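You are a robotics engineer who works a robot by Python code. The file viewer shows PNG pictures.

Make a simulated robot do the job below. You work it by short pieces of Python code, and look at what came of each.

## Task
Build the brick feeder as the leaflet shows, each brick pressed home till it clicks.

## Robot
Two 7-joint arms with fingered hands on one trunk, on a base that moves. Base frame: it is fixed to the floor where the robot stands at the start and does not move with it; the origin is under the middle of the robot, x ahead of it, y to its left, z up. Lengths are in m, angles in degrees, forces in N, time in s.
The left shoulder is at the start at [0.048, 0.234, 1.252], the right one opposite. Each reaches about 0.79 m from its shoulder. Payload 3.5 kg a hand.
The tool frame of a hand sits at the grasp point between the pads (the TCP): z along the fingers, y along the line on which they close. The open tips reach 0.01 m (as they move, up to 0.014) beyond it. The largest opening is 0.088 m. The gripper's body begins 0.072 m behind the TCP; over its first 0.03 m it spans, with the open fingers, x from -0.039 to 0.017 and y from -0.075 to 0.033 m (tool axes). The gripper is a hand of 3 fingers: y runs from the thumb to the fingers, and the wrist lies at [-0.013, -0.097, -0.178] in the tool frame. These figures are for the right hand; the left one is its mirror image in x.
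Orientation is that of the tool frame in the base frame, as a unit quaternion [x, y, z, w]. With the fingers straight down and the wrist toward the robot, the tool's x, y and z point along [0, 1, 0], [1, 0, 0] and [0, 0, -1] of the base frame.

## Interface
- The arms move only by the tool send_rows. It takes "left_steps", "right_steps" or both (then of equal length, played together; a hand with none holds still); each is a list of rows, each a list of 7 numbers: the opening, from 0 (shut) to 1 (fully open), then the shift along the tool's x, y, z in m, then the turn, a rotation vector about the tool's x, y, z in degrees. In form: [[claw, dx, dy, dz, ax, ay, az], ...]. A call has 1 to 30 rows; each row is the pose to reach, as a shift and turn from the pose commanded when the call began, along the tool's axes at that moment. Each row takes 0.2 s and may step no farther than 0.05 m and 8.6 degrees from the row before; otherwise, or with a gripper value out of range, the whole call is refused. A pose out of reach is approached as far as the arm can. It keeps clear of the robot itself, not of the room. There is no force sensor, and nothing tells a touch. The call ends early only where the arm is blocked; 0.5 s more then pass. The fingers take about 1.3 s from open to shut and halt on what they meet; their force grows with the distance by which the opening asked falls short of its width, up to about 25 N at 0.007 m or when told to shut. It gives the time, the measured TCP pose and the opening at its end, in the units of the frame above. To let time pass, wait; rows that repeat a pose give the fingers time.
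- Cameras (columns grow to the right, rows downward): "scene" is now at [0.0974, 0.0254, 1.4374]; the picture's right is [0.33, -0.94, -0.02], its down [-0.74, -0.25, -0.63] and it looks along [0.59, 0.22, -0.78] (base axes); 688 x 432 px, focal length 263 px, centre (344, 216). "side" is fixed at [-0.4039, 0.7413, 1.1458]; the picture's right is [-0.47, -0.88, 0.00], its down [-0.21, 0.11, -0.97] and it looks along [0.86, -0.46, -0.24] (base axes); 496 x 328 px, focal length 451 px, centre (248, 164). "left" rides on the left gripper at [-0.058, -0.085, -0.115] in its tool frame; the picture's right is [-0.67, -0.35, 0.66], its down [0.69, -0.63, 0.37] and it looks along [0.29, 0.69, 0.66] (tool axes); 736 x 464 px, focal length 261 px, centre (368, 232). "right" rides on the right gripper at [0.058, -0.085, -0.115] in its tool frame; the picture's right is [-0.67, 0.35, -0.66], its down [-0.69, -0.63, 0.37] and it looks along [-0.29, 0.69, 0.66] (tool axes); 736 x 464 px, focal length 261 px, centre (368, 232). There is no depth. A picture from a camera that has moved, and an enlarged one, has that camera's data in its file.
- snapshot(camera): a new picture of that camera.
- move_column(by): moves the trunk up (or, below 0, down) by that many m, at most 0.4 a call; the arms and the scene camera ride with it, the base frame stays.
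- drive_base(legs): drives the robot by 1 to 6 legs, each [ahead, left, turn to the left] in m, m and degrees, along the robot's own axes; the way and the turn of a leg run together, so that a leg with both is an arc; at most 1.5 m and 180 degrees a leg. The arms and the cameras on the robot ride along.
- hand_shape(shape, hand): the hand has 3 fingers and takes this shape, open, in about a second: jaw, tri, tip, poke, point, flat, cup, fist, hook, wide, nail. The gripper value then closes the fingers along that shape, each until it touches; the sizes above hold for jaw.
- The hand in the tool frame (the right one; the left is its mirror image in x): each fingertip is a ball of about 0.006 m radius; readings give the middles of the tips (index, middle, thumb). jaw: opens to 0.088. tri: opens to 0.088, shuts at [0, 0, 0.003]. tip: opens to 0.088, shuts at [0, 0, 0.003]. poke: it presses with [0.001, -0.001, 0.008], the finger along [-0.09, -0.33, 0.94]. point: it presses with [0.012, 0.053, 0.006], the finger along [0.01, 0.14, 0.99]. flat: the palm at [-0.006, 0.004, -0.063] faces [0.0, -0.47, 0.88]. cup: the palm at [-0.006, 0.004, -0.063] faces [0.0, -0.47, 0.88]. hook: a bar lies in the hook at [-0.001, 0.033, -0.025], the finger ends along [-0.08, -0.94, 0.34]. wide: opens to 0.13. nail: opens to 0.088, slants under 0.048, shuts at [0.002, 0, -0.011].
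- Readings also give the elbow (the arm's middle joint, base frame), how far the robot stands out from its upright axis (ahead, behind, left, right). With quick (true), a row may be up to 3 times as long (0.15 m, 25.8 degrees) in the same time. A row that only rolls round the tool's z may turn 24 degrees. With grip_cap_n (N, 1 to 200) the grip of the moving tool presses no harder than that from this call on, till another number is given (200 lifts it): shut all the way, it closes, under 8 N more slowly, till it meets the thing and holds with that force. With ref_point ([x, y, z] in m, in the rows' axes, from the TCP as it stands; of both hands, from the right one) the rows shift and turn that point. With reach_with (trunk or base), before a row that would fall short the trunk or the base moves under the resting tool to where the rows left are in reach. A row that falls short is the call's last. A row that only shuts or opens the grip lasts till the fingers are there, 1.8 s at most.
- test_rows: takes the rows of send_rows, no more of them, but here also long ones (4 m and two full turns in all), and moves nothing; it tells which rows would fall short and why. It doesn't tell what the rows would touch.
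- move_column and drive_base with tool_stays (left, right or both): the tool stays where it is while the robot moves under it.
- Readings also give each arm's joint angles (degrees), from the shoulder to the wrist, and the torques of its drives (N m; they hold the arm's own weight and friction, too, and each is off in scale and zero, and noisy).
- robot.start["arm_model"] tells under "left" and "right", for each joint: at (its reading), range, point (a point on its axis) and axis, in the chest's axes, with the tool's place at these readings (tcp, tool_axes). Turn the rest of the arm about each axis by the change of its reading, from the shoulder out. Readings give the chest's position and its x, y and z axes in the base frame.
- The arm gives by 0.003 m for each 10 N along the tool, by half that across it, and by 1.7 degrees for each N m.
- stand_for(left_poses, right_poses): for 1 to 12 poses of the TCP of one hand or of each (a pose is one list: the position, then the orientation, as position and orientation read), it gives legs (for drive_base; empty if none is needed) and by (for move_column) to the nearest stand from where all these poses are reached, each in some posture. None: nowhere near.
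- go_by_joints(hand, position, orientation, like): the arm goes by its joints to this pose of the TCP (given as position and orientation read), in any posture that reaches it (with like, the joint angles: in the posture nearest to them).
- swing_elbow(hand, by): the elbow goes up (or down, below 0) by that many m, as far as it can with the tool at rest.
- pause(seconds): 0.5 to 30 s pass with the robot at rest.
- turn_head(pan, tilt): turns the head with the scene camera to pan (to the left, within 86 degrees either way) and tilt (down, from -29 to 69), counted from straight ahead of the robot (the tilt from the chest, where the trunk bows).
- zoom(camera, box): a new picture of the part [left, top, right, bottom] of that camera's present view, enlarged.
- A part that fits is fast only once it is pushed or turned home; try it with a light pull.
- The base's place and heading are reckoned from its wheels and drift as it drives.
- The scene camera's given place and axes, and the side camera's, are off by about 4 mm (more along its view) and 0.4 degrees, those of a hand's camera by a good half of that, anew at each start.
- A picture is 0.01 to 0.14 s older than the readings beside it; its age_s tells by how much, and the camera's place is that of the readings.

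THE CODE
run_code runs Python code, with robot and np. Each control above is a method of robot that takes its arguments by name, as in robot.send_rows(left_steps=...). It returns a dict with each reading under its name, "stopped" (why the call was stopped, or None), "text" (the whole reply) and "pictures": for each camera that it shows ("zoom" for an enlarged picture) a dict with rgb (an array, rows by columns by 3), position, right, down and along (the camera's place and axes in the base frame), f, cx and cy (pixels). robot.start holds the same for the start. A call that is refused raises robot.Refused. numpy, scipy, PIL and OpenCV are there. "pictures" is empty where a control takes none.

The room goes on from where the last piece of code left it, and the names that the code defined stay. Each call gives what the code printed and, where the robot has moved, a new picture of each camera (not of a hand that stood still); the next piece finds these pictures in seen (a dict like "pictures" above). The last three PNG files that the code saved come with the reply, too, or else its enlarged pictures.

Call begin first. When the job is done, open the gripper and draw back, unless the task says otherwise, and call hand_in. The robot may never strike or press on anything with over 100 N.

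Request:
begin()

```text
The code runs in /workdir/runs/start0.
clock: 0.0
left_position: [0.4966, 0.015, 1.1238]
left_orientation: [0.707, 0.707, 0.0, -0.002]
left_grip_width: 0.0878
left_shape: jaw
left_fingertips: [[-0.0052, 0.0488, 0.0018], [0.0092, 0.0497, 0.0037], [0.0004, -0.0505, 0.0005]]
left_joint angles: [92.1, 38.6, -67.9, 103.7, 94.5, -109.4, 118.2]
left_joint torques: [13.5, 3.77, 6.6, 0.64, -0.66, 0.04, -0.02]
left_elbow: [0.3392, 0.3083, 1.2797]
right_position: [0.3622, -0.2791, 1.0166]
right_orientation: [0.707, 0.707, -0.001, -0.002]
right_grip_width: 0.0876
right_shape: jaw
right_fingertips: [[0.0053, 0.0487, 0.0022], [-0.0098, 0.0497, 0.0027], [-0.0006, -0.0505, 0.0014]]
right_joint angles: [11.1, 35.4, 3.7, 143.4, 84.7, -138.1, 81.7]
right_joint torques: [5.84, 4.45, 2.91, 1.86, -0.22, 0.08, 0.03]
right_elbow: [0.1008, -0.4142, 0.9963]
trunk travel left (down, up): [-0.31, 0.145]
robot x, y, heading: [0.0016, 0.0005, -0.3]
stands out: [0.56, 0.23, 0.362, 0.486]
chest position: [-0.0095, -0.0005, 1.2338]
chest axes: [[0.9982, 0.0, -0.0596], [0.0, 1.0, 0.0008], [0.0596, -0.0008, 0.9982]]
head pan, tilt: [19.5, 48.0]
at 0 s; pictures: scene, right, left, side
```

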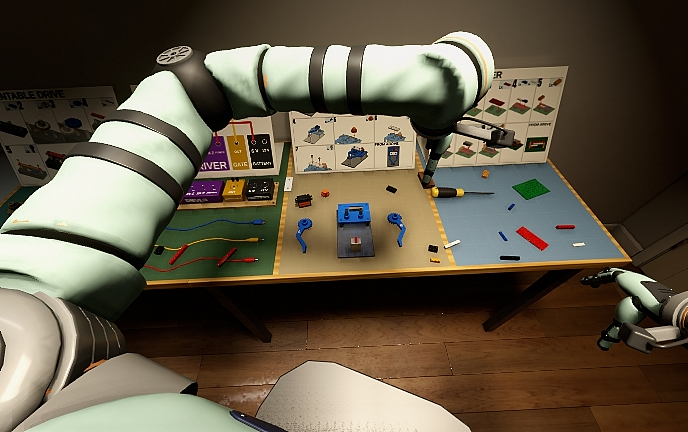

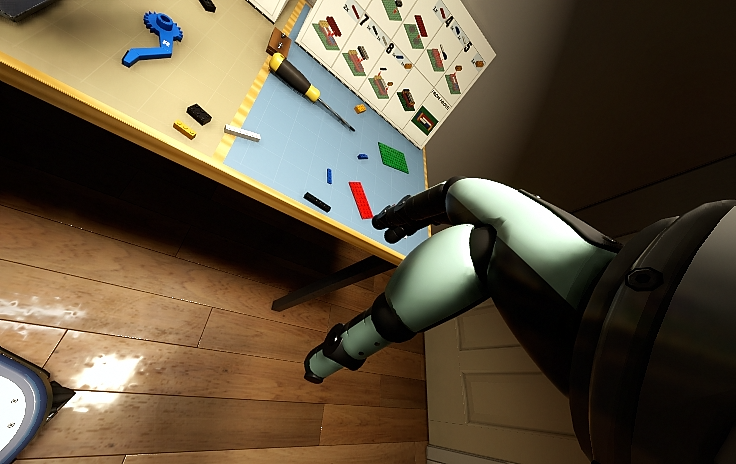

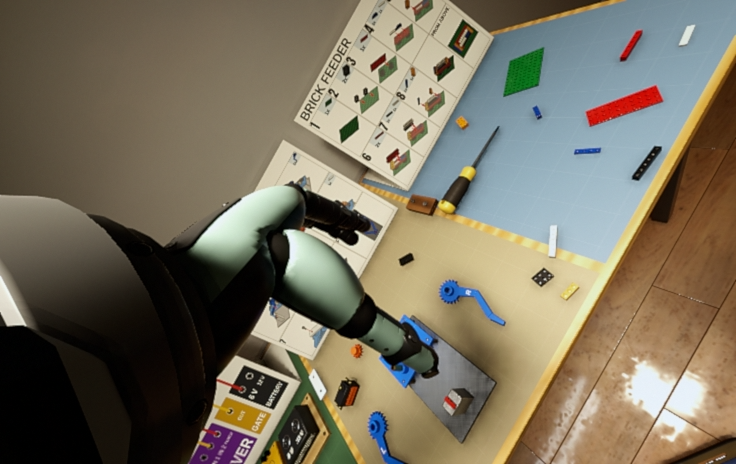

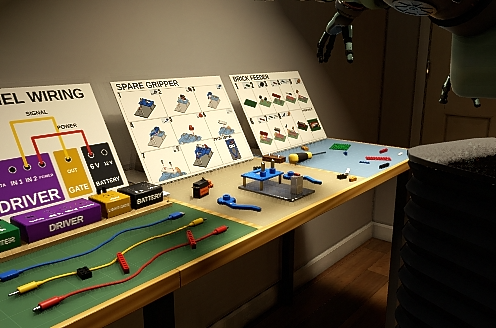

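```python
import json
s=robot.start
print(s.keys())
print(json.dumps(s['arm_model'],default=lambda o: o.tolist() if hasattr(o,'tolist') else str(o)))
for k,v in s['pictures'].items():
    print(k,{a:b for a,b in v.items() if a!='rgb'})
r=robot.zoom(camera='left',box=[290,0,500,200])
r=robot.zoom(camera='scene',box=[420,60,600,180])
r=robot.zoom(camera='scene',box=[400,150,640,290])
```

```text
dict_keys(['stopped', 'text', 'clock', 'left_position', 'left_orientation', 'left_grip_width', 'left_shape', 'left_fingertips', 'left_joint angles', 'left_joint torques', 'left_elbow', 'right_position', 'right_orientation', 'right_grip_width', 'right_shape', 'right_fingertips', 'right_joint angles', 'right_joint torques', 'right_elbow', 'trunk travel left (down, up)', 'robot x, y, heading', 'stands out', 'chest position', 'chest axes', 'head pan, tilt', 'pictures', 'arm_model'])
{"left": {"at": [92.08, 38.6, -67.95, 103.73, 94.54, -109.38, 118.16], "range": [[-66.0, 170.0], [-23.0, 147.0], [-147.0, 147.0], [2.0, 144.0], [-164.0, 164.0], [-164.0, 164.0], [-172.0, 172.0]], "point": [[0.0372, 0.174, 0.0009], [0.0571, 0.2353, 0.0207], [0.1411, 0.2659, 0.0335], [0.3465, 0.3102, 0.0668], [0.3834, 0.2225, 0.0788], [0.4018, 0.0296, 0.0943], [0.4375, 0.0296, 0.0525]], "axis": [[0.0006, -0.9556, -0.2948], [-0.0384, -0.2946, 0.9549], [-0.9301, -0.3389, -0.1419], [0.1728, -0.0625, -0.983], [-0.0943, 0.9924, -0.0796], [-0.9053, 0.4088, -0.1154], [-0.6492, 0.0007, 0.7607]], "slides": [false, false, false, false, false, false, false], "tcp": [0.5092, 0.0168, -0.0773], "tool_axes": [[0.0002, 1.0, -0.0008], [0.9982, -0.0001, 0.0607], [0.0607, -0.0008, -0.9982]]}, "right": {"at": [11.08, 35.37, 3.7, 143.45, 84.74, -138.08, 81.69], "range": [[-66.0, 170.0], [-23.0, 147.0], [-147.0, 147.0], [2.0, 144.0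], [-164.0, 164.0], [-164.0, 164.0], [-172.0, 172.0]], "point": [[0.0372, -0.172, 0.0012], [0.041, -0.2393, 0.0016], [0.0577, -0.2912, -0.0704], [0.1246, -0.4121, -0.2322], [0.19, -0.3795, -0.17], [0.2741, -0.2894, -0.0197], [0.3098, -0.2894, -0.0615]], "axis": [[-0.0007, -0.9551, 0.2963], [-0.981, -0.0569, -0.1856], [0.1843, -0.5742, -0.7977], [-0.1245, -0.8187, 0.5606], [0.4326, 0.4637, 0.7732], [0.9765, -0.1252, 0.1756], [0.649, -0.0006, -0.7608]], "slides": [false, false, false, false, false, false, false], "tcp": [0.3816, -0.2768, -0.1913], "tool_axes": [[0.0001, 1.0, -0.0007], [0.9982, -0.0001, 0.0605], [0.0605, -0.0007, -0.9982]]}}
scene {'position': array([0.0974, 0.0254, 1.4374]), 'right': array([ 0.3332, -0.9426, -0.0206]), 'down': array([-0.7391, -0.2476, -0.6265]), 'along': array([ 0.5854,  0.224 , -0.7792]), 'f': 263.3, 'cx': 344.0, 'cy': 216.0, 'age_s': 0.1}
right {'position': array([ 0.2761, -0.2209,  1.1338]), 'right': array([ 0.3502, -0.6711,  0.6534]), 'down': array([-0.6299, -0.685 , -0.3661]), 'along': array([ 0.6932, -0.2834, -0.6626]), 'f': 261.1, 'cx': 368.0, 'cy': 232.0, 'age_s': 0.079}
left {'position': array([ 0.4127, -0.0444,  1.2394]), 'right': array([-0.3499, -0.6696, -0.6551]), 'down': array([-0.6294,  0.686 , -0.3651]), 'along': array([ 0.6939,  0.2846, -0.6615]), 'f': 261.1, 'cx': 368.0, 'cy': 232.0, 'age_s': 0.079}
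side {'position': array([-0.4039,  0.7413,  1.1458]), 'right': array([-0.472 , -0.8816,  0.    ]), 'down': array([-0.213 ,  0.114 , -0.9704]), 'along': array([ 0.8555, -0.458 , -0.2416]), 'f': 450.6, 'cx': 248.0, 'cy': 164.0, 'age_s': 0.075}
at 0 s; pictures: 002_zoom.png, 003_zoom.png, 004_zoom.png
```

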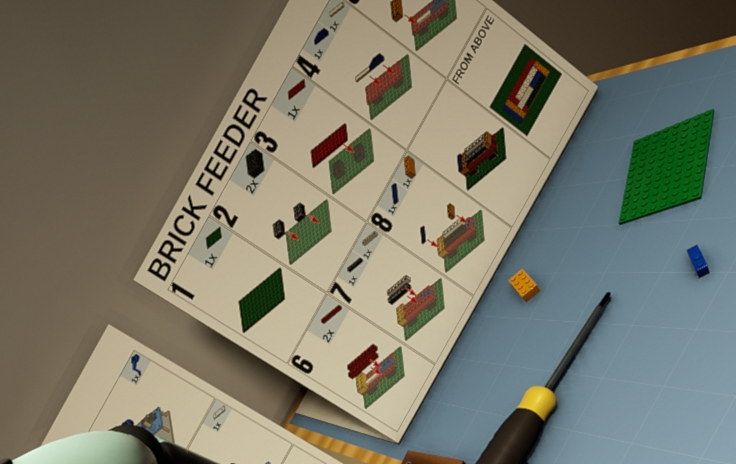

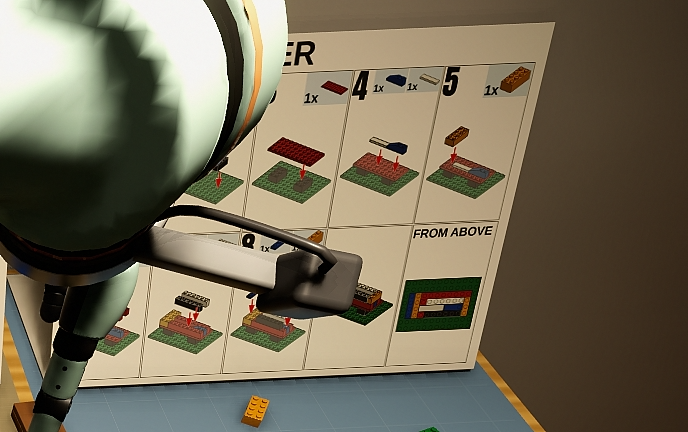

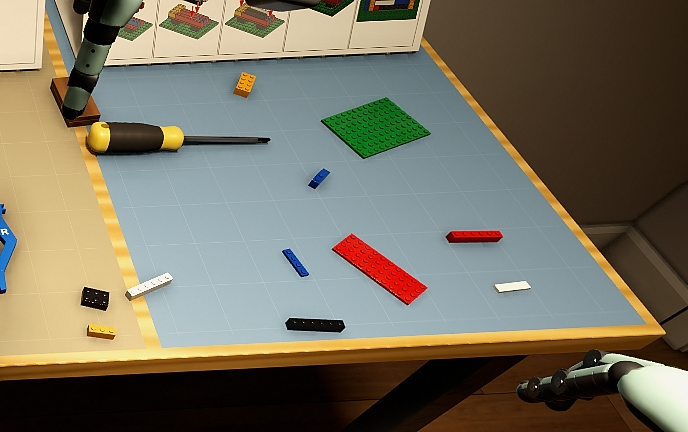

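```python
import numpy as np, cv2, time
from scipy.spatial.transform import Rotation as Rot
from PIL import Image
np.set_printoptions(precision=4,suppress=True,linewidth=160)
ST={}
def upd(r):
    for k,v in r.items():
        if k not in('pictures','text'): ST[k]=v
    return r
upd(robot.start)
CMD={}
def meas(h): return np.array(ST[h+'_position'],float), Rot.from_quat(ST[h+'_orientation'])
for h in('left','right'):
    p,R=meas(h); CMD[h]=[p,R,1.0]
RDOWN=Rot.from_matrix(np.array([[0,1,0],[1,0,0],[0,0,-1]],float).T)
def Rdown(yaw=0): return Rot.from_euler('z',yaw,degrees=True)*RDOWN
def mkrows(p0,R0,p1,R1,g,step=0.045,astep=8.0,nmin=1):
    d=R0.inv().apply(np.array(p1)-p0); rv=(R0.inv()*R1).as_rotvec(degrees=True)
    n=max(nmin,int(np.ceil(np.linalg.norm(d)/step)),int(np.ceil(np.linalg.norm(rv)/astep)))
    return [[float(g)]+list(map(float,d*i/n))+list(map(float,rv*i/n)) for i in range(1,n+1)]
def ray(pic,u,v):
    d=np.array(pic['along'])+np.array(pic['right'])*(u-pic['cx'])/pic['f']+np.array(pic['down'])*(v-pic['cy'])/pic['f']
    return np.array(pic['position'],float),d/np.linalg.norm(d)
def hit(pic,u,v,z):
    o,d=ray(pic,u,v); return o+d*(z-o[2])/d[2]
def proj(pic,P):
    d=np.array(P,float)-np.array(pic['position']); a=d@np.array(pic['along'])
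    return np.stack([pic['cx']+pic['f']*(d@np.array(pic['right']))/a, pic['cy']+pic['f']*(d@np.array(pic['down']))/a],-1)
def tri(obs):
    A=np.zeros((3,3));b=np.zeros(3)
    for pic,u,v in obs:
        o,d=ray(pic,u,v);M=np.eye(3)-np.outer(d,d);A+=M;b+=M@o
    P=np.linalg.solve(A,b)
    return P,[np.round(proj(pic,P)-[u,v],1) for pic,u,v in obs]
S0=robot.start['pictures']
# green plate corner check
print(tri([(S0['scene'],400+387*240/688,150+97*140/432),(S0['left'],544,47)]))
p,R=meas('left')
rows=mkrows(p,R,[0.38,0.28,1.08],R,1.0)
r=upd(robot.send_rows(left_steps=rows)); print(r['text'])
```

```text
(array([ 0.7027, -0.2541,  0.9699]), [array([-0.5,  0.3]), array([-0.1, -1.1])])
clock: 2.6
left_position: [0.3762, 0.2804, 1.0816]
left_orientation: [0.707, 0.707, 0.0, -0.002]
left_grip_width: 0.0878
left_shape: jaw
left_fingertips: [[-0.0052, 0.0488, 0.0018], [0.0092, 0.0497, 0.0037], [0.0004, -0.0505, 0.0005]]
left_joint angles: [61.7, 99.1, -56.6, 143.3, 83.4, -75.9, 93.3]
left_joint torques: [6.6, 4.99, 4.91, 0.59, -0.57, 0.15, 0.04]
left_elbow: [0.1164, 0.5229, 1.3088]
right_position: [0.3613, -0.2764, 1.0186]
right_orientation: [0.707, 0.707, -0.001, -0.001]
right_grip_width: 0.0877
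right_shape: jaw
right_fingertips: [[0.0053, 0.0487, 0.0022], [-0.0098, 0.0497, 0.0027], [-0.0006, -0.0505, 0.0014]]
right_joint angles: [11.2, 35.4, 3.7, 143.2, 84.8, -138.0, 81.6]
right_joint torques: [6.3, 3.88, 2.64, 1.47, -0.22, 0.1, 0.05]
right_elbow: [0.1008, -0.4142, 0.9963]
left joints allow a turn about the tool's z of: [120.0, -50.0]
trunk travel left (down, up): [-0.31, 0.145]
robot x, y, heading: [0.0016, 0.0005, -0.3]
stands out: [0.44, 0.23, 0.595, 0.485]
chest position: [-0.0112, 0.0007, 1.2346]
chest axes: [[0.9983, 0.0001, -0.0585], [-0.0001, 1.0, -0.0003], [0.0585, 0.0003, 0.9983]]
head pan, tilt: [19.5, 48.0]
at 3 s; pictures: scene, left, side
```

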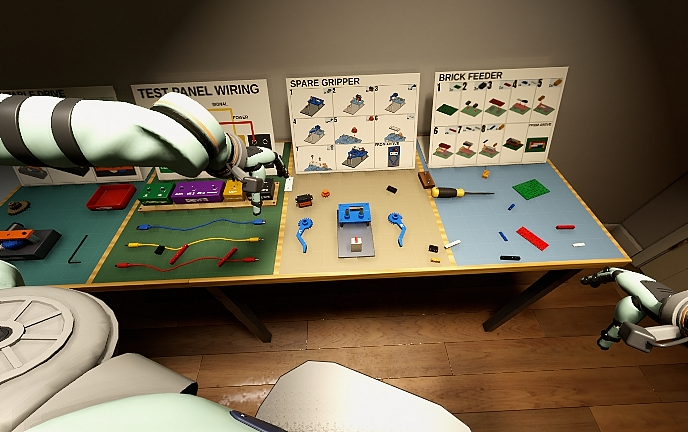

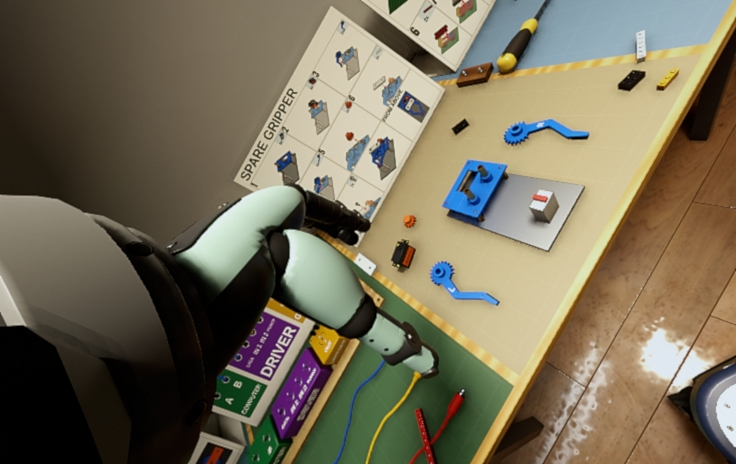

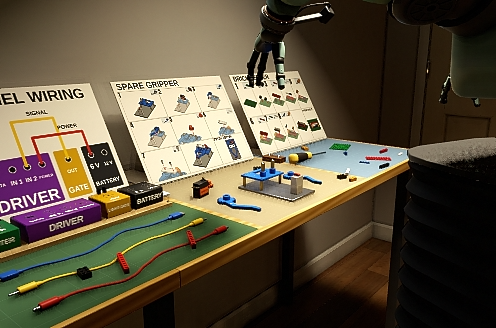

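```python
S1=dict(seen)
def zoom(cam,box): return robot.zoom(camera=cam,box=[float(b) for b in box])['pictures']['zoom']
Z1=zoom('scene',[425,60,580,170])
Z2=zoom('scene',[90,170,300,295])
Z3=zoom('scene',[270,160,480,290])
```

```text
at 3 s; pictures: 007_zoom.png, 008_zoom.png, 009_zoom.png
```

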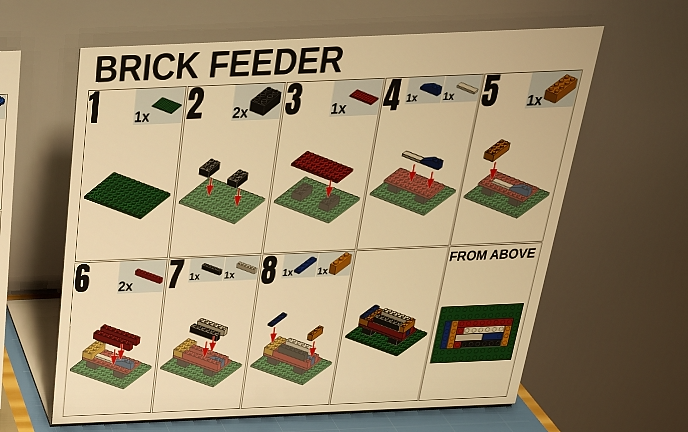

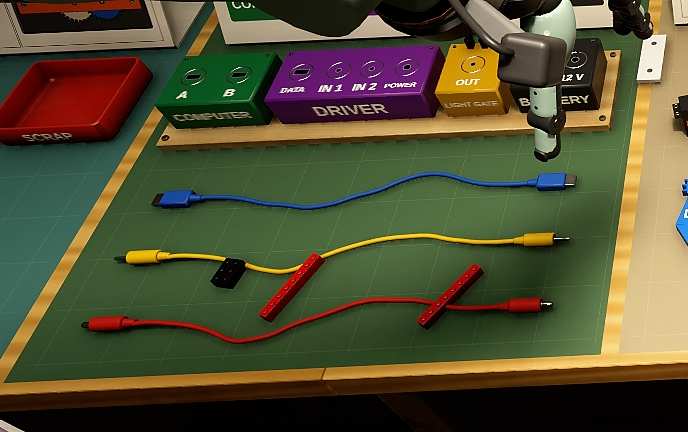

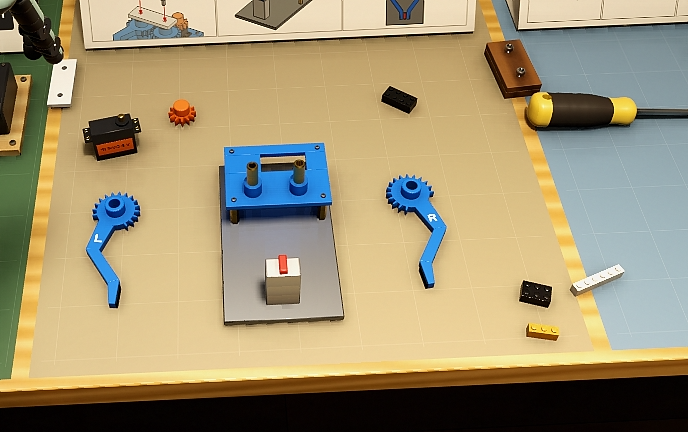

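```python
def save(pic,name,scale=1):
    im=pic['rgb'] if isinstance(pic,dict) else pic
    if scale!=1: im=cv2.resize(np.asarray(im),None,fx=scale,fy=scale,interpolation=cv2.INTER_CUBIC)
    Image.fromarray(np.asarray(im).astype(np.uint8)).save(name)
A=zoom('scene',[432,76,502,120]);B=zoom('scene',[495,74,565,118]);C=zoom('scene',[430,118,500,162]);D=zoom('scene',[490,118,560,162])
print(A['f'],A['rgb'].shape)
save(np.vstack([np.hstack([A['rgb'],B['rgb']]),np.hstack([C['rgb'],D['rgb']])]),'leaf.png')
print(tri([(S0['scene'],337,258),(S0['left'],463,443)]))
print(tri([(S0['scene'],374,256),(S0['left'],496,383)]))
print(tri([(S0['scene'],337,258),(S1['left'],551,251)]))
print(tri([(S0['scene'],374,256),(S1['left'],585,187)]))
print(tri([(S0['left'],463,443),(S1['left'],551,251)]))
print(tri([(S0['scene'],509,257),(S0['left'],647,163),(S0['right'],317,202)]))
```

```text
2585.2 (432, 688, 3)
(array([0.4346, 0.1793, 0.7911]), [array([0.1, 0.1]), array([-0.2, -0. ])])
(array([0.4704, 0.0843, 0.7991]), [array([-0.4, -0.4]), array([ 1.2, -0.1])])
(array([0.43  , 0.1767, 0.8019]), [array([ 0.2, -0.2]), array([0.3, 0.7])])
(array([0.4745, 0.0838, 0.7899]), [array([-0.1,  0.1]), array([-0.1, -0.1])])
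(array([0.4335, 0.176 , 0.7963]), [array([0.5, 0.4]), array([-0.6, -0.2])])
(array([ 0.5757, -0.2544,  0.8122]), [array([-2.1, -0.8]), array([ 3.5, -1.5]), array([0.8, 0.8])])
at 3 s; pictures: leaf.png
```

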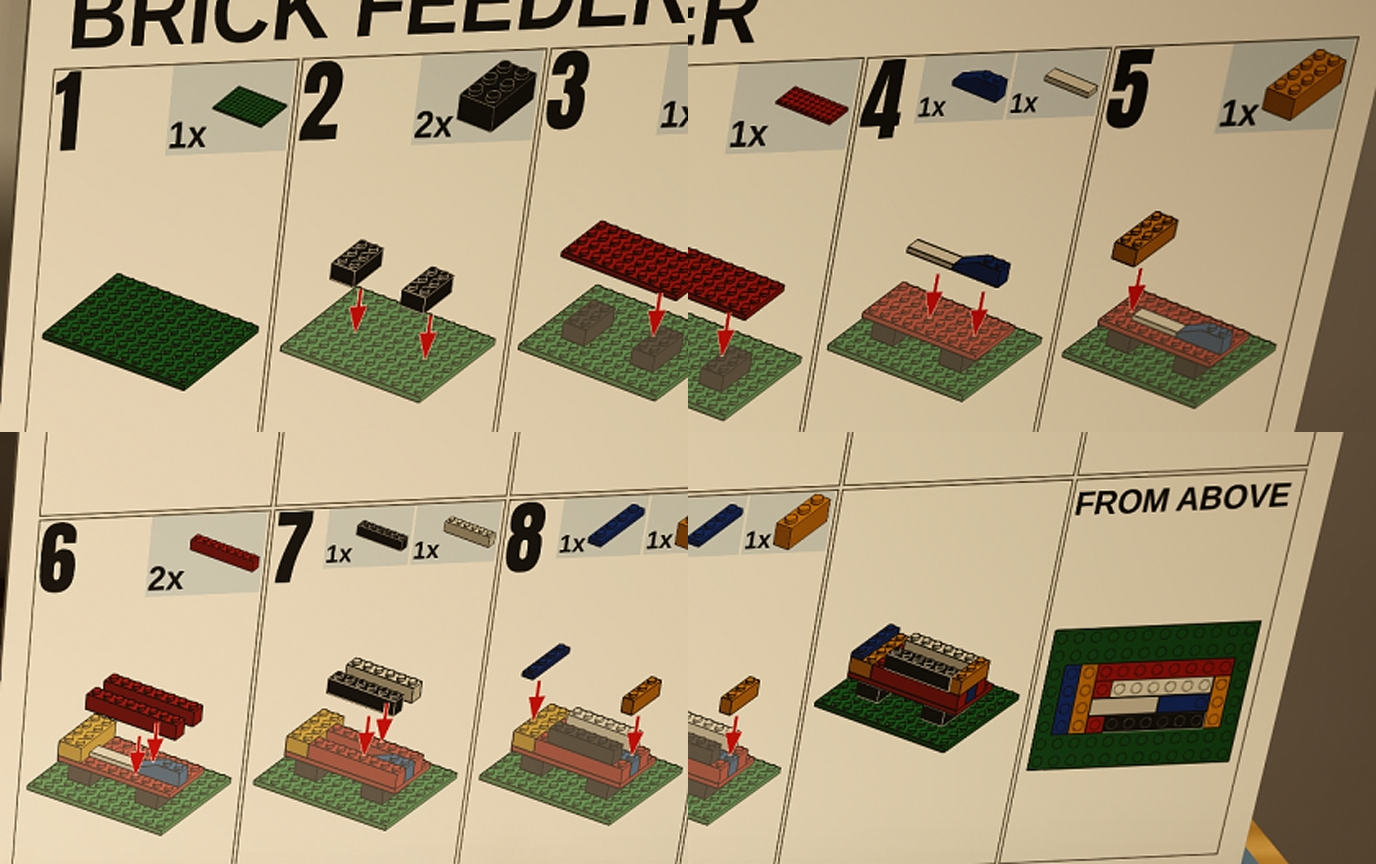

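```python
sc=S1['scene']
ZT=0.79
pts={'edgeL':(150,284),'edgeR':(630,260),'backR':(550,162),'green':(531,189),'red':(532,238),'orange':(486,174),'blueslope':(511,207),'blueplate':(503,236),'black16':(510,258),'red16':(566,227),'tile':(579,245),'white16':(452,244),'black23':(433,249),'yellow':(435,260),'black_b':(392,188),'red18a':(227,256),'red18b':(179,253),'black23b':(160,250),'leafL':(428,167),'leafR':(547,163)}
for k,(u,v) in pts.items(): print(k,hit(sc,u,v,ZT))
def ortho(pic,c,size,res,z,yaw=0):
    # top-down view: up = direction yaw, right = yaw-90
    w,h=int(size[0]/res),int(size[1]/res)
    a=np.radians(yaw);ex=np.array([np.cos(a),np.sin(a),0]);ey=np.array([np.sin(a),-np.cos(a),0])
    U,V=np.meshgrid(np.arange(w)-w/2,np.arange(h)-h/2)
    P=np.array([c[0],c[1],z])+U[...,None]*res*ey-V[...,None]*res*ex
    uv=proj(pic,P).astype(np.float32)
    return cv2.remap(np.asarray(pic['rgb']),uv[...,0],uv[...,1],cv2.INTER_CUBIC)
save(ortho(sc,(0.5,0.15),(1.6,0.9),0.0013,ZT,20),'top.png')
```

```text
edgeL [0.2007 0.6233 0.79  ]
edgeR [ 0.6863 -0.5759  0.79  ]
backR [ 1.0674 -0.424   0.79  ]
green [ 0.8948 -0.3472  0.79  ]
red [ 0.6801 -0.3336  0.79  ]
orange [ 0.926  -0.2038  0.79  ]
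blueslope [ 0.7881 -0.2811  0.79  ]
blueplate [ 0.6609 -0.255   0.79  ]
black16 [ 0.5889 -0.2715  0.79  ]
red16 [ 0.7552 -0.4318  0.79  ]
tile [ 0.6964 -0.4561  0.79  ]
white16 [ 0.5847 -0.1171  0.79  ]
black23 [ 0.5503 -0.0679  0.79  ]
yellow [ 0.5162 -0.0779  0.79  ]
black_b [0.7522 0.0973 0.79  ]
red18a [0.3397 0.479  0.79  ]
red18b [0.3031 0.6169 0.79  ]
black23b [0.2932 0.677  0.79  ]
leafL [ 0.8999 -0.0034  0.79  ]
leafR [ 1.0579 -0.413   0.79  ]
at 3 s; pictures: top.png
```

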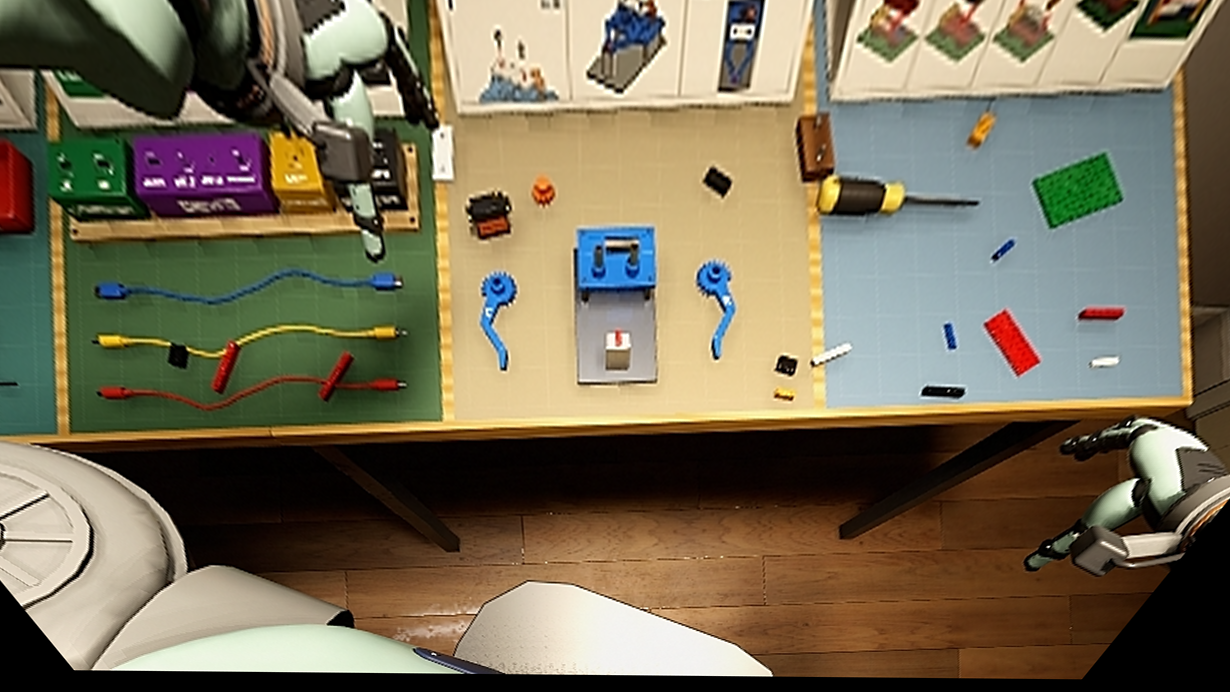

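```python
r=upd(robot.turn_head(pan=-50,tilt=55)); a=r['pictures'].get('scene') or robot.snapshot(camera='scene')['pictures']['scene']
r=upd(robot.turn_head(pan=75,tilt=45)); b=r['pictures'].get('scene') or robot.snapshot(camera='scene')['pictures']['scene']
r=upd(robot.turn_head(pan=0,tilt=69)); c=r['pictures'].get('scene') or robot.snapshot(camera='scene')['pictures']['scene']
save(np.vstack([a['rgb'],b['rgb']]),'look.png')
LOOK=[a,b,c]
print(r['text'])
```

```text
clock: 8.8
left_position: [0.3764, 0.2804, 1.0815]
left_orientation: [0.707, 0.707, 0.0, -0.002]
left_grip_width: 0.0878
left_shape: jaw
left_fingertips: [[-0.0052, 0.0488, 0.0018], [0.0092, 0.0497, 0.0037], [0.0004, -0.0505, 0.0005]]
left_joint angles: [61.7, 99.1, -56.6, 143.3, 83.4, -76.0, 93.3]
left_joint torques: [6.63, 5.36, 4.86, 0.27, -0.62, 0.24, -0.04]
left_elbow: [0.1162, 0.524, 1.3111]
right_position: [0.3614, -0.2763, 1.0186]
right_orientation: [0.707, 0.707, -0.001, -0.001]
right_grip_width: 0.0877
right_shape: jaw
right_fingertips: [[0.0053, 0.0487, 0.0022], [-0.0098, 0.0497, 0.0027], [-0.0006, -0.0505, 0.0014]]
right_joint angles: [11.2, 35.4, 3.7, 143.2, 84.8, -138.0, 81.7]
right_joint torques: [5.97, 4.53, 2.79, 1.89, -0.25, 0.03, 0.06]
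right_elbow: [0.1008, -0.4142, 0.9963]
trunk travel left (down, up): [-0.31, 0.145]
robot x, y, heading: [0.0016, 0.0005, -0.3]
stands out: [0.441, 0.23, 0.595, 0.485]
chest position: [-0.011, 0.0008, 1.2346]
chest axes: [[0.9983, 0.0, -0.0587], [0.0, 1.0, -0.0003], [0.0587, 0.0003, 0.9983]]
head pan, tilt: [0.1, 68.7]
at 9 s; pictures: scene, side, look.png
```

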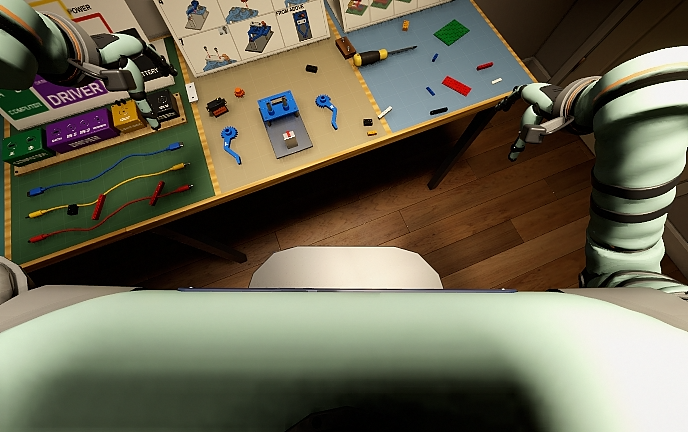

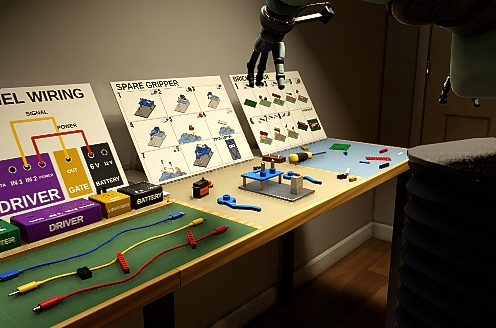

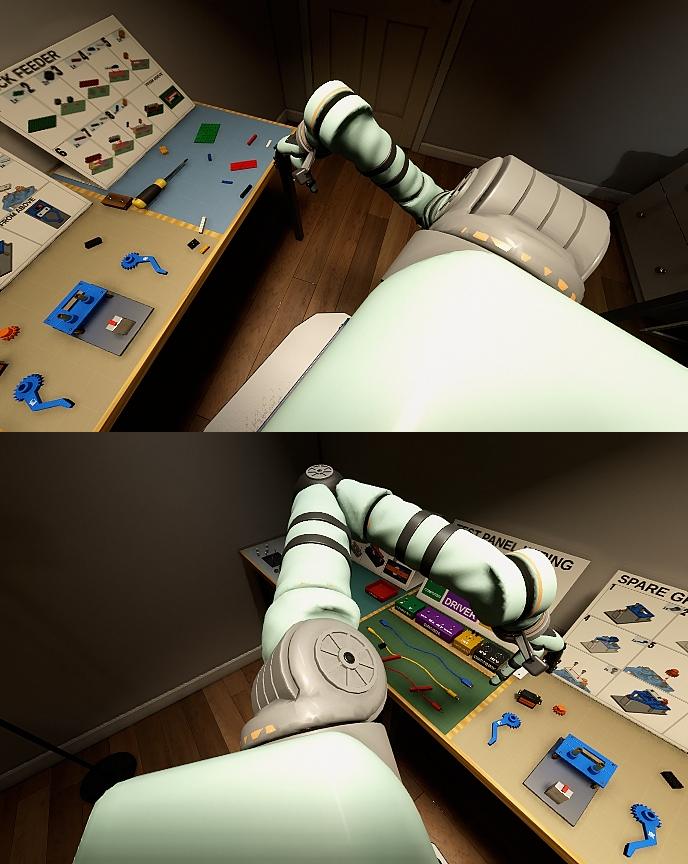

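```python
TH=22.05
def tb(P):
    a=np.radians(TH);P=np.array(P);return np.array([P[0]*np.cos(a)+P[1]*np.sin(a),-P[0]*np.sin(a)+P[1]*np.cos(a),P[2]])
for uv in[(440,157),(480,170),(290,122),(299,238),(640,300),(610,200)]:
    print(uv,tb(hit(LOOK[0],*uv,0)))
for uv in[(110,345),(150,290),(250,220)]:
    print(uv,tb(hit(LOOK[1],*uv,0)))
print(tri([(LOOK[2],297,247),(S0['scene'],311,361)]))
print(tri([(LOOK[2],395,247),(S0['scene'],392,377)]))
```

```text
(440, 157) [-0.2674 -1.7411  0.    ]
(480, 170) [-0.5725 -1.7106  0.    ]
(290, 122) [ 0.9732 -1.7047  0.    ]
(299, 238) [ 0.4743 -0.7306  0.    ]
(640, 300) [-1.4854 -1.0006  0.    ]
(610, 200) [-1.4824 -1.7428  0.    ]
(110, 345) [-0.7165  1.2737  0.    ]
(150, 290) [-0.4782  1.5035  0.    ]
(250, 220) [0.2663 1.6693 0.    ]
(array([0.1343, 0.0673, 1.1271]), [array([-13.6,  -1. ]), array([13. ,  6.3])])
(array([0.0641, 0.0308, 1.549 ]), [array([ 9.4, 29.1]), array([ -1.7, -44.4])])
at 9 s; pictures: none, as the robot has not moved
```

```python
r=upd(robot.drive_base(legs=[[0,0,22.3],[0.08,-0.42,0]])); print(r['text'])
r=upd(robot.turn_head(pan=-10,tilt=45))
```

```text
clock: 13.0
left_position: [0.4678, 0.0549, 1.0807]
left_orientation: [0.555, 0.832, 0.0, -0.002]
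left_grip_width: 0.0878
left_shape: jaw
left_fingertips: [[-0.0052, 0.0488, 0.0018], [0.0092, 0.0497, 0.0037], [0.0004, -0.0505, 0.0005]]
left_joint angles: [61.7, 99.1, -56.5, 143.3, 83.4, -75.9, 93.3]
left_joint torques: [6.24, 5.51, 5.05, 0.24, -0.65, 0.17, 0.02]
left_elbow: [0.1313, 0.1821, 1.3098]
right_position: [0.6678, -0.464, 1.0179]
right_orientation: [0.555, 0.832, 0.0, -0.001]
right_grip_width: 0.0877
right_shape: jaw
right_fingertips: [[0.0053, 0.0487, 0.0022], [-0.0098, 0.0497, 0.0027], [-0.0006, -0.0505, 0.0014]]
right_joint angles: [11.2, 35.4, 3.7, 143.2, 84.8, -138.0, 81.6]
right_joint torques: [5.38, 4.63, 2.94, 2.41, -0.16, 0.04, 0.04]
right_elbow: [0.4814, -0.6882, 0.9939]
trunk travel left (down, up): [-0.31, 0.145]
robot x, y, heading: [0.2272, -0.3477, 22.6]
stands out: [0.441, 0.26, 0.594, 0.486]
chest position: [0.218, -0.3505, 1.2337]
chest axes: [[0.9225, 0.3815, -0.0589], [-0.3821, 0.9241, 0.0006], [0.0547, 0.0219, 0.9983]]
head pan, tilt: [0.0, 68.7]
at 14 s; pictures: scene, right, left, side
```

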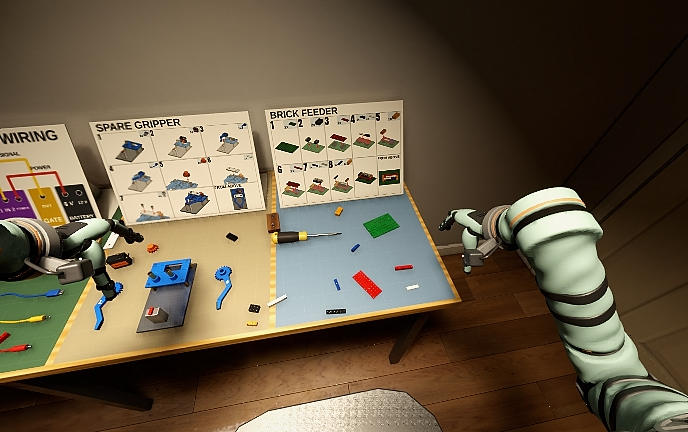

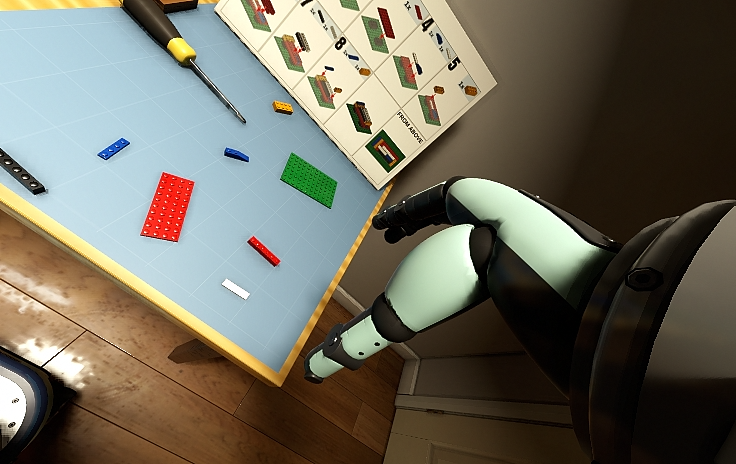

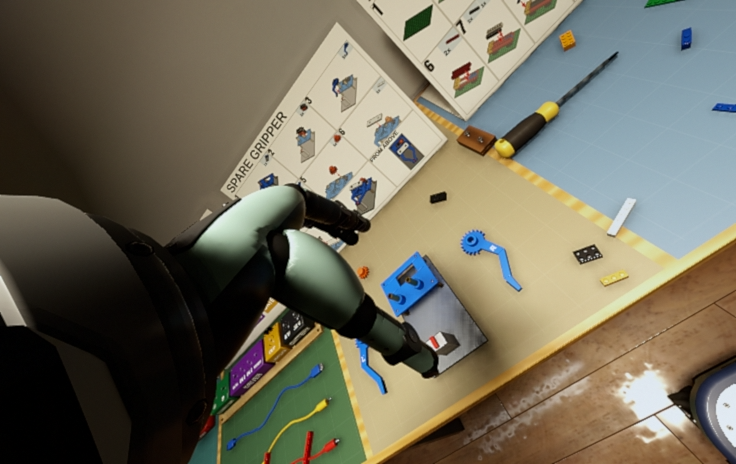

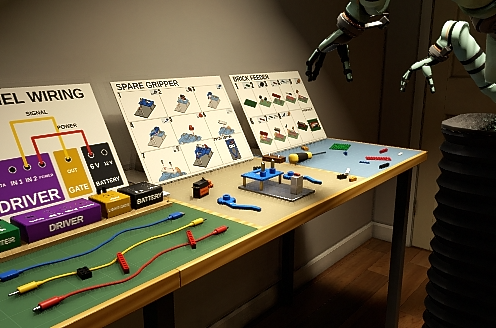

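```python
def T(u,v,z):
    a=np.radians(TH);return np.array([u*np.cos(a)-v*np.sin(a),u*np.sin(a)+v*np.cos(a),z])
GRIP={'left':1.0,'right':1.0}
def send(h,rows,**kw):
    r=upd(robot.send_rows(**{h+'_steps':rows},**kw)); GRIP[h]=rows[-1][0]
    if r['stopped']: print('STOPPED',r['stopped'])
    return r
def goto(h,p=None,R=None,g=None,step=0.045,astep=8.0,nmin=1,**kw):
    p0,R0=meas(h)
    p=p0 if p is None else np.array(p,float); R=R0 if R is None else R; g=GRIP[h] if g is None else g
    rows=mkrows(p0,R0,p,R,g,step,astep,nmin)
    if len(rows)>30:
        k=30/len(rows); 
        r=send(h,rows[:30],**kw)
        if r['stopped']: return r
        return goto(h,p,R,g,step,astep,1,**kw)
    return send(h,rows,**kw)
def err(h,p,R):
    p0,R0=meas(h); return np.round((p0-p)*1000,2), np.round((R0*R.inv()).as_rotvec(degrees=True),2)
def test(h,p,R):
    p0,R0=meas(h); rows=mkrows(p0,R0,p,R,GRIP[h]); 
    if len(rows)>30: rows=mkrows(p0,R0,p,R,GRIP[h],0.15,20)
    return robot.test_rows(**{h+'_steps':rows})['text']
def snap(cam): return robot.snapshot(camera=cam)['pictures'][cam]
sc=seen['scene']
print(tb(meas('right')[0]))
for uv in [(266,110),(403,100),(404,193),(280,207)]: print(tb(hit(sc,*uv,0.795)))
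print(tri([(sc,266,110),(S1['scene'],435,72)]),tri([(sc,403,100),(S1['scene'],569,66)]))
p=T(0.66,-0.66,1.02);R=Rdown(TH)
print(test('right',p,R))
r=goto('right',p,R);print(err('right',p,R))
```

```text
[ 0.4445 -0.6806  1.0186]
[ 1.524  -0.2481  0.795 ]
[ 1.5321 -0.9773  0.795 ]
[ 0.8245 -0.7511  0.795 ]
[ 0.8233 -0.3141  0.795 ]
(array([0.9918, 0.0536, 1.0777]), [array([-0.1, -0.3]), array([-0. ,  0.3])]) (array([ 1.1287, -0.3257,  1.0868]), [array([-0. , -0.1]), array([-0. ,  0.1])])
every row is in reach
right fingertips at the last pose, as now bent (base frame): [[0.902, -0.343, 1.019], [0.909, -0.355, 1.018], [0.812, -0.384, 1.02]]
(array([ 2.1 ,  1.35, -0.6 ]), array([-0.16, -0.03, -0.03]))
at 16 s; pictures: scene, right, side
```

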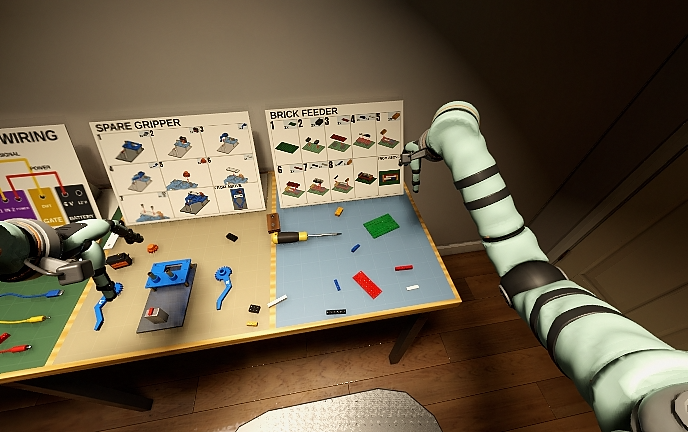

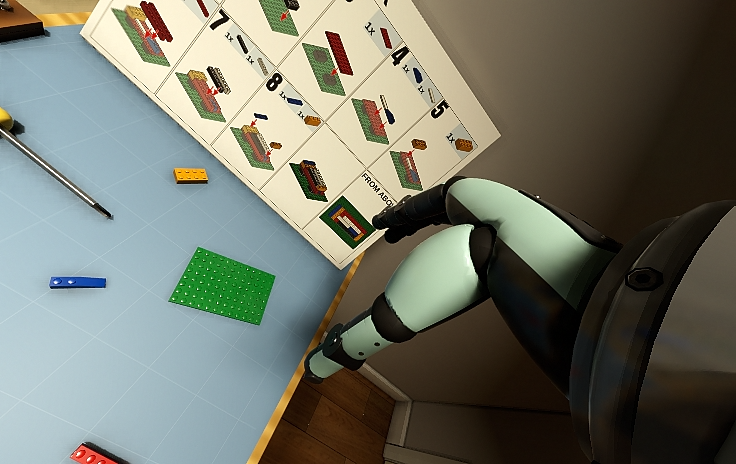

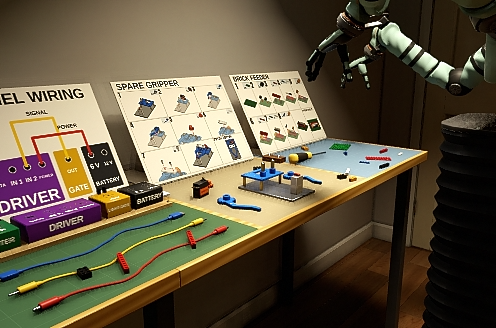

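```python
S2=dict(seen); rc=S2['right']; sc=S2['scene']
TR=tri([(rc,501,136),(sc,403,100)]);BR=tri([(rc,341,270),(sc,404,193)]);BL=tri([(rc,80,33),(sc,280,207)])
for x in(TR,BR,BL): print(tb(x[0]),x[1])
print([ (tb(x[0]),x[1]) for x in [tri([(rc,198,247),(sc,388,213)]),tri([(rc,275,276),(sc,400,226)]),tri([(rc,260,326),(sc,375,239)]),tri([(rc,168,301),(sc,363,225)])]])
def planeview(cam,pic,c,ex,ey,size,res,ret=False):
    # ex: image right, ey: image down
    c=np.array(c);cs=np.array([c+a*size[0]/2*ex+b*size[1]/2*ey for a in(-1,1) for b in(-1,1)])
    uv=proj(pic,cs);H,W=pic['rgb'].shape[:2]
    lo=np.clip(uv.min(0),0,[W,H]);hi=np.clip(uv.max(0),0,[W,H])
    z=zoom(cam,[lo[0],lo[1],hi[0],hi[1]])
    w,h=int(size[0]/res),int(size[1]/res)
    U,V=np.meshgrid(np.arange(w)-w/2,np.arange(h)-h/2)
    P=c+U[...,None]*res*ex+V[...,None]*res*ey
    q=proj(z,P).astype(np.float32)
    im=cv2.remap(np.asarray(z['rgb']),q[...,0],q[...,1],cv2.INTER_CUBIC)
    return (im,z) if ret else im
lex=BR[0]-BL[0];LW=np.linalg.norm(lex);lex/=LW;ley=BR[0]-TR[0];ley-=lex*(ley@lex);LH=np.linalg.norm(ley);ley/=LH
LO=BL[0]-ley*LH
print(LW,LH)
def cell(i,j): return LO+lex*LW*(0.025+0.19*(j+0.5))+ley*LH*(0.13+0.425*(i+0.6))
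ims=[planeview('right',rc,cell(*ij),lex,ley,(0.08,0.08),0.00012) for ij in[(1,3),(1,4)]]
save(np.hstack(ims),'a.png')
```

```text
[ 0.959  -0.7352  1.0697] [array([2., 2.]), array([-1.3,  0.2])]
[ 0.8103 -0.7375  0.8119] [array([1.6, 2.5]), array([-1.4, -0.1])]
[ 0.808  -0.3164  0.8115] [array([-0., -0.]), array([-0.,  0.])]
[(array([ 0.6333, -0.5981,  0.9448]), [array([-1.9, 35.3]), array([-6.6, -5.4])]), (array([ 0.7432, -0.6902,  0.7457]), [array([ 2. , 20.4]), array([-7.8, -4.7])]), (array([ 0.7088, -0.6646,  0.7055]), [array([-20.9, -16.4]), array([11.2, -2. ])]), (array([ 0.6425, -0.575 ,  0.8588]), [array([ -9.1, -20.1]), array([6.2, 1.9])])]
0.42105377902096175 0.2977054707189801
at 16 s; pictures: a.png
```

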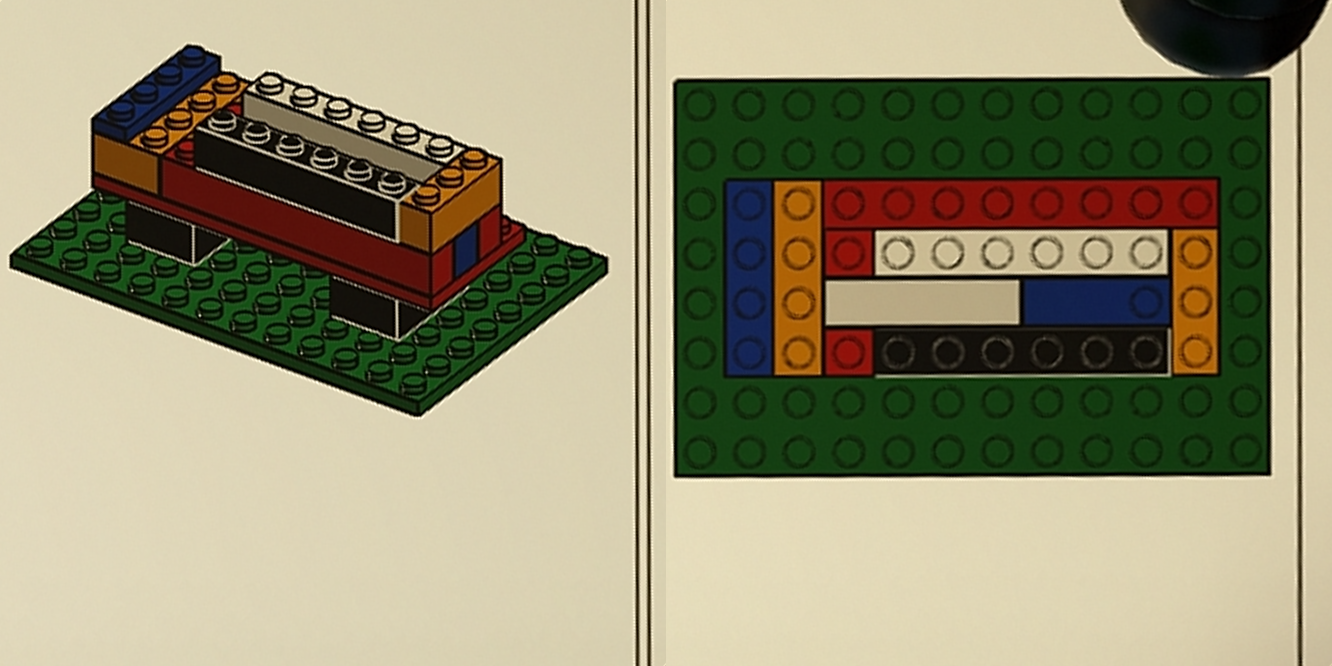

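```python
def cell(i,j): return LO+lex*LW*(0.025+0.19*(j+0.5))+ley*LH*(0.12+0.425*(i+0.5))
ims=[planeview('right',rc,cell(*ij),lex,ley,(0.085,0.115),0.00013) for ij in[(0,3),(0,4)]]
save(np.hstack(ims),'a.png')
ims=[planeview('right',rc,cell(*ij),lex,ley,(0.085,0.115),0.00013) for ij in[(1,1),(1,2)]]
save(np.hstack(ims),'b.png')
```

```text
at 16 s; pictures: a.png, b.png
```

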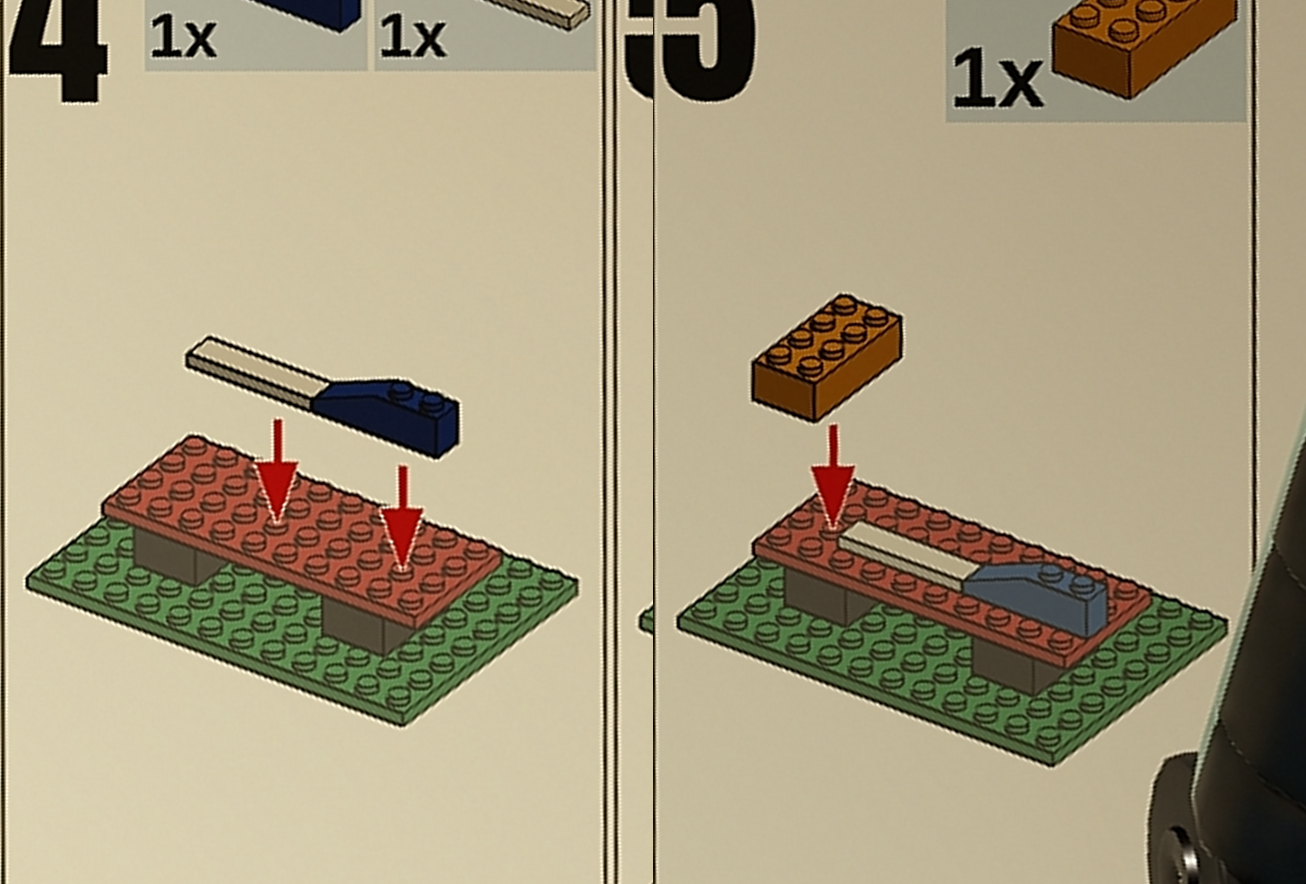

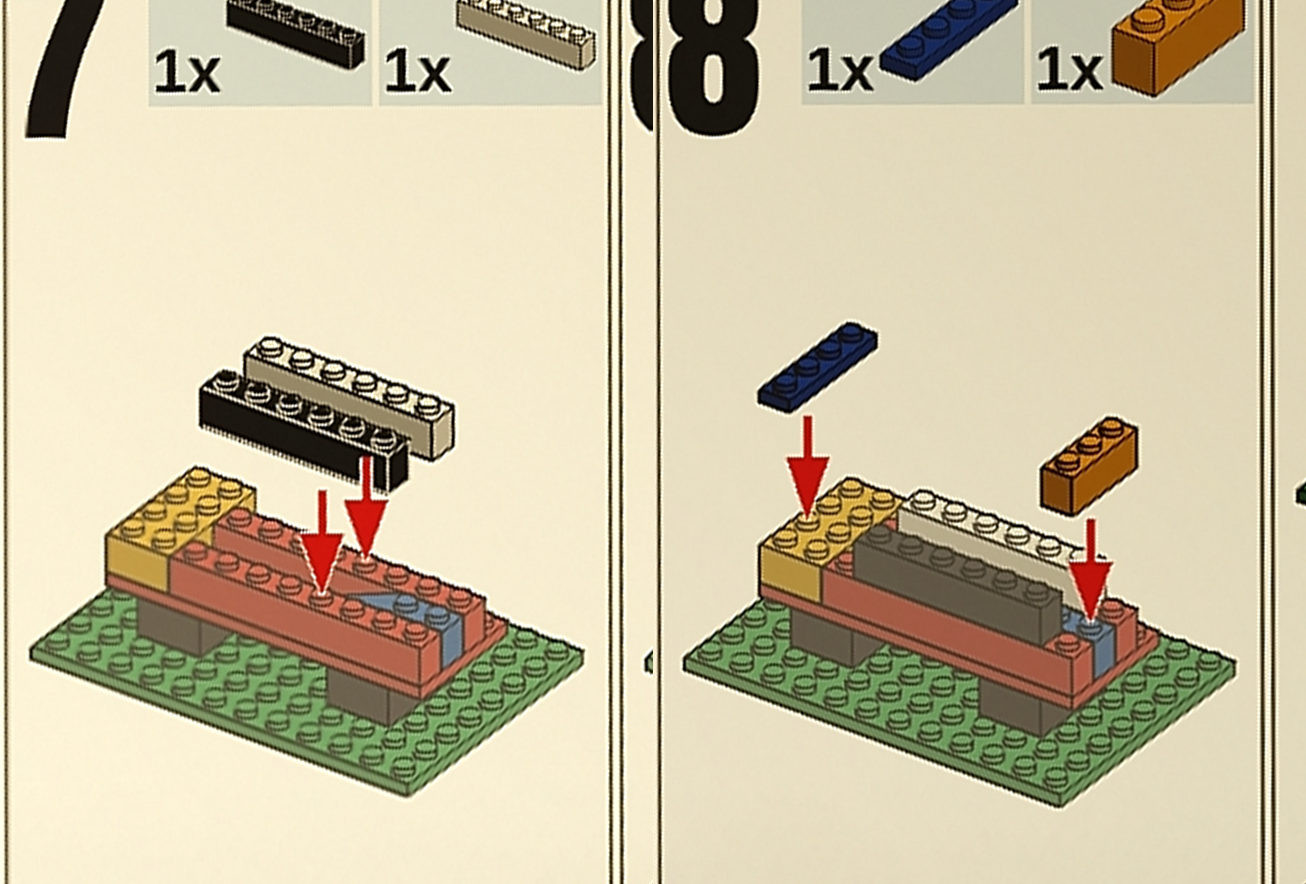

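```python
p=T(0.66,-0.50,1.02);R=Rdown(TH)
r=goto('right',p,R);print(err('right',p,R))
rc=snap('right')
ims=[planeview('right',rc,cell(*ij),lex,ley,(0.085,0.115),0.00013) for ij in[(0,1),(0,2)]]
save(np.hstack(ims),'a.png')
ims=[planeview('right',rc,cell(*ij),lex,ley,(0.085,0.115),0.00013) for ij in[(0,0),(1,0)]]
save(np.hstack(ims),'b.png')
```

```text
(array([-4.03, -1.65,  2.4 ]), array([ 0.22,  0.13, -0.03]))
at 18 s; pictures: scene, right, side, a.png, b.png
```

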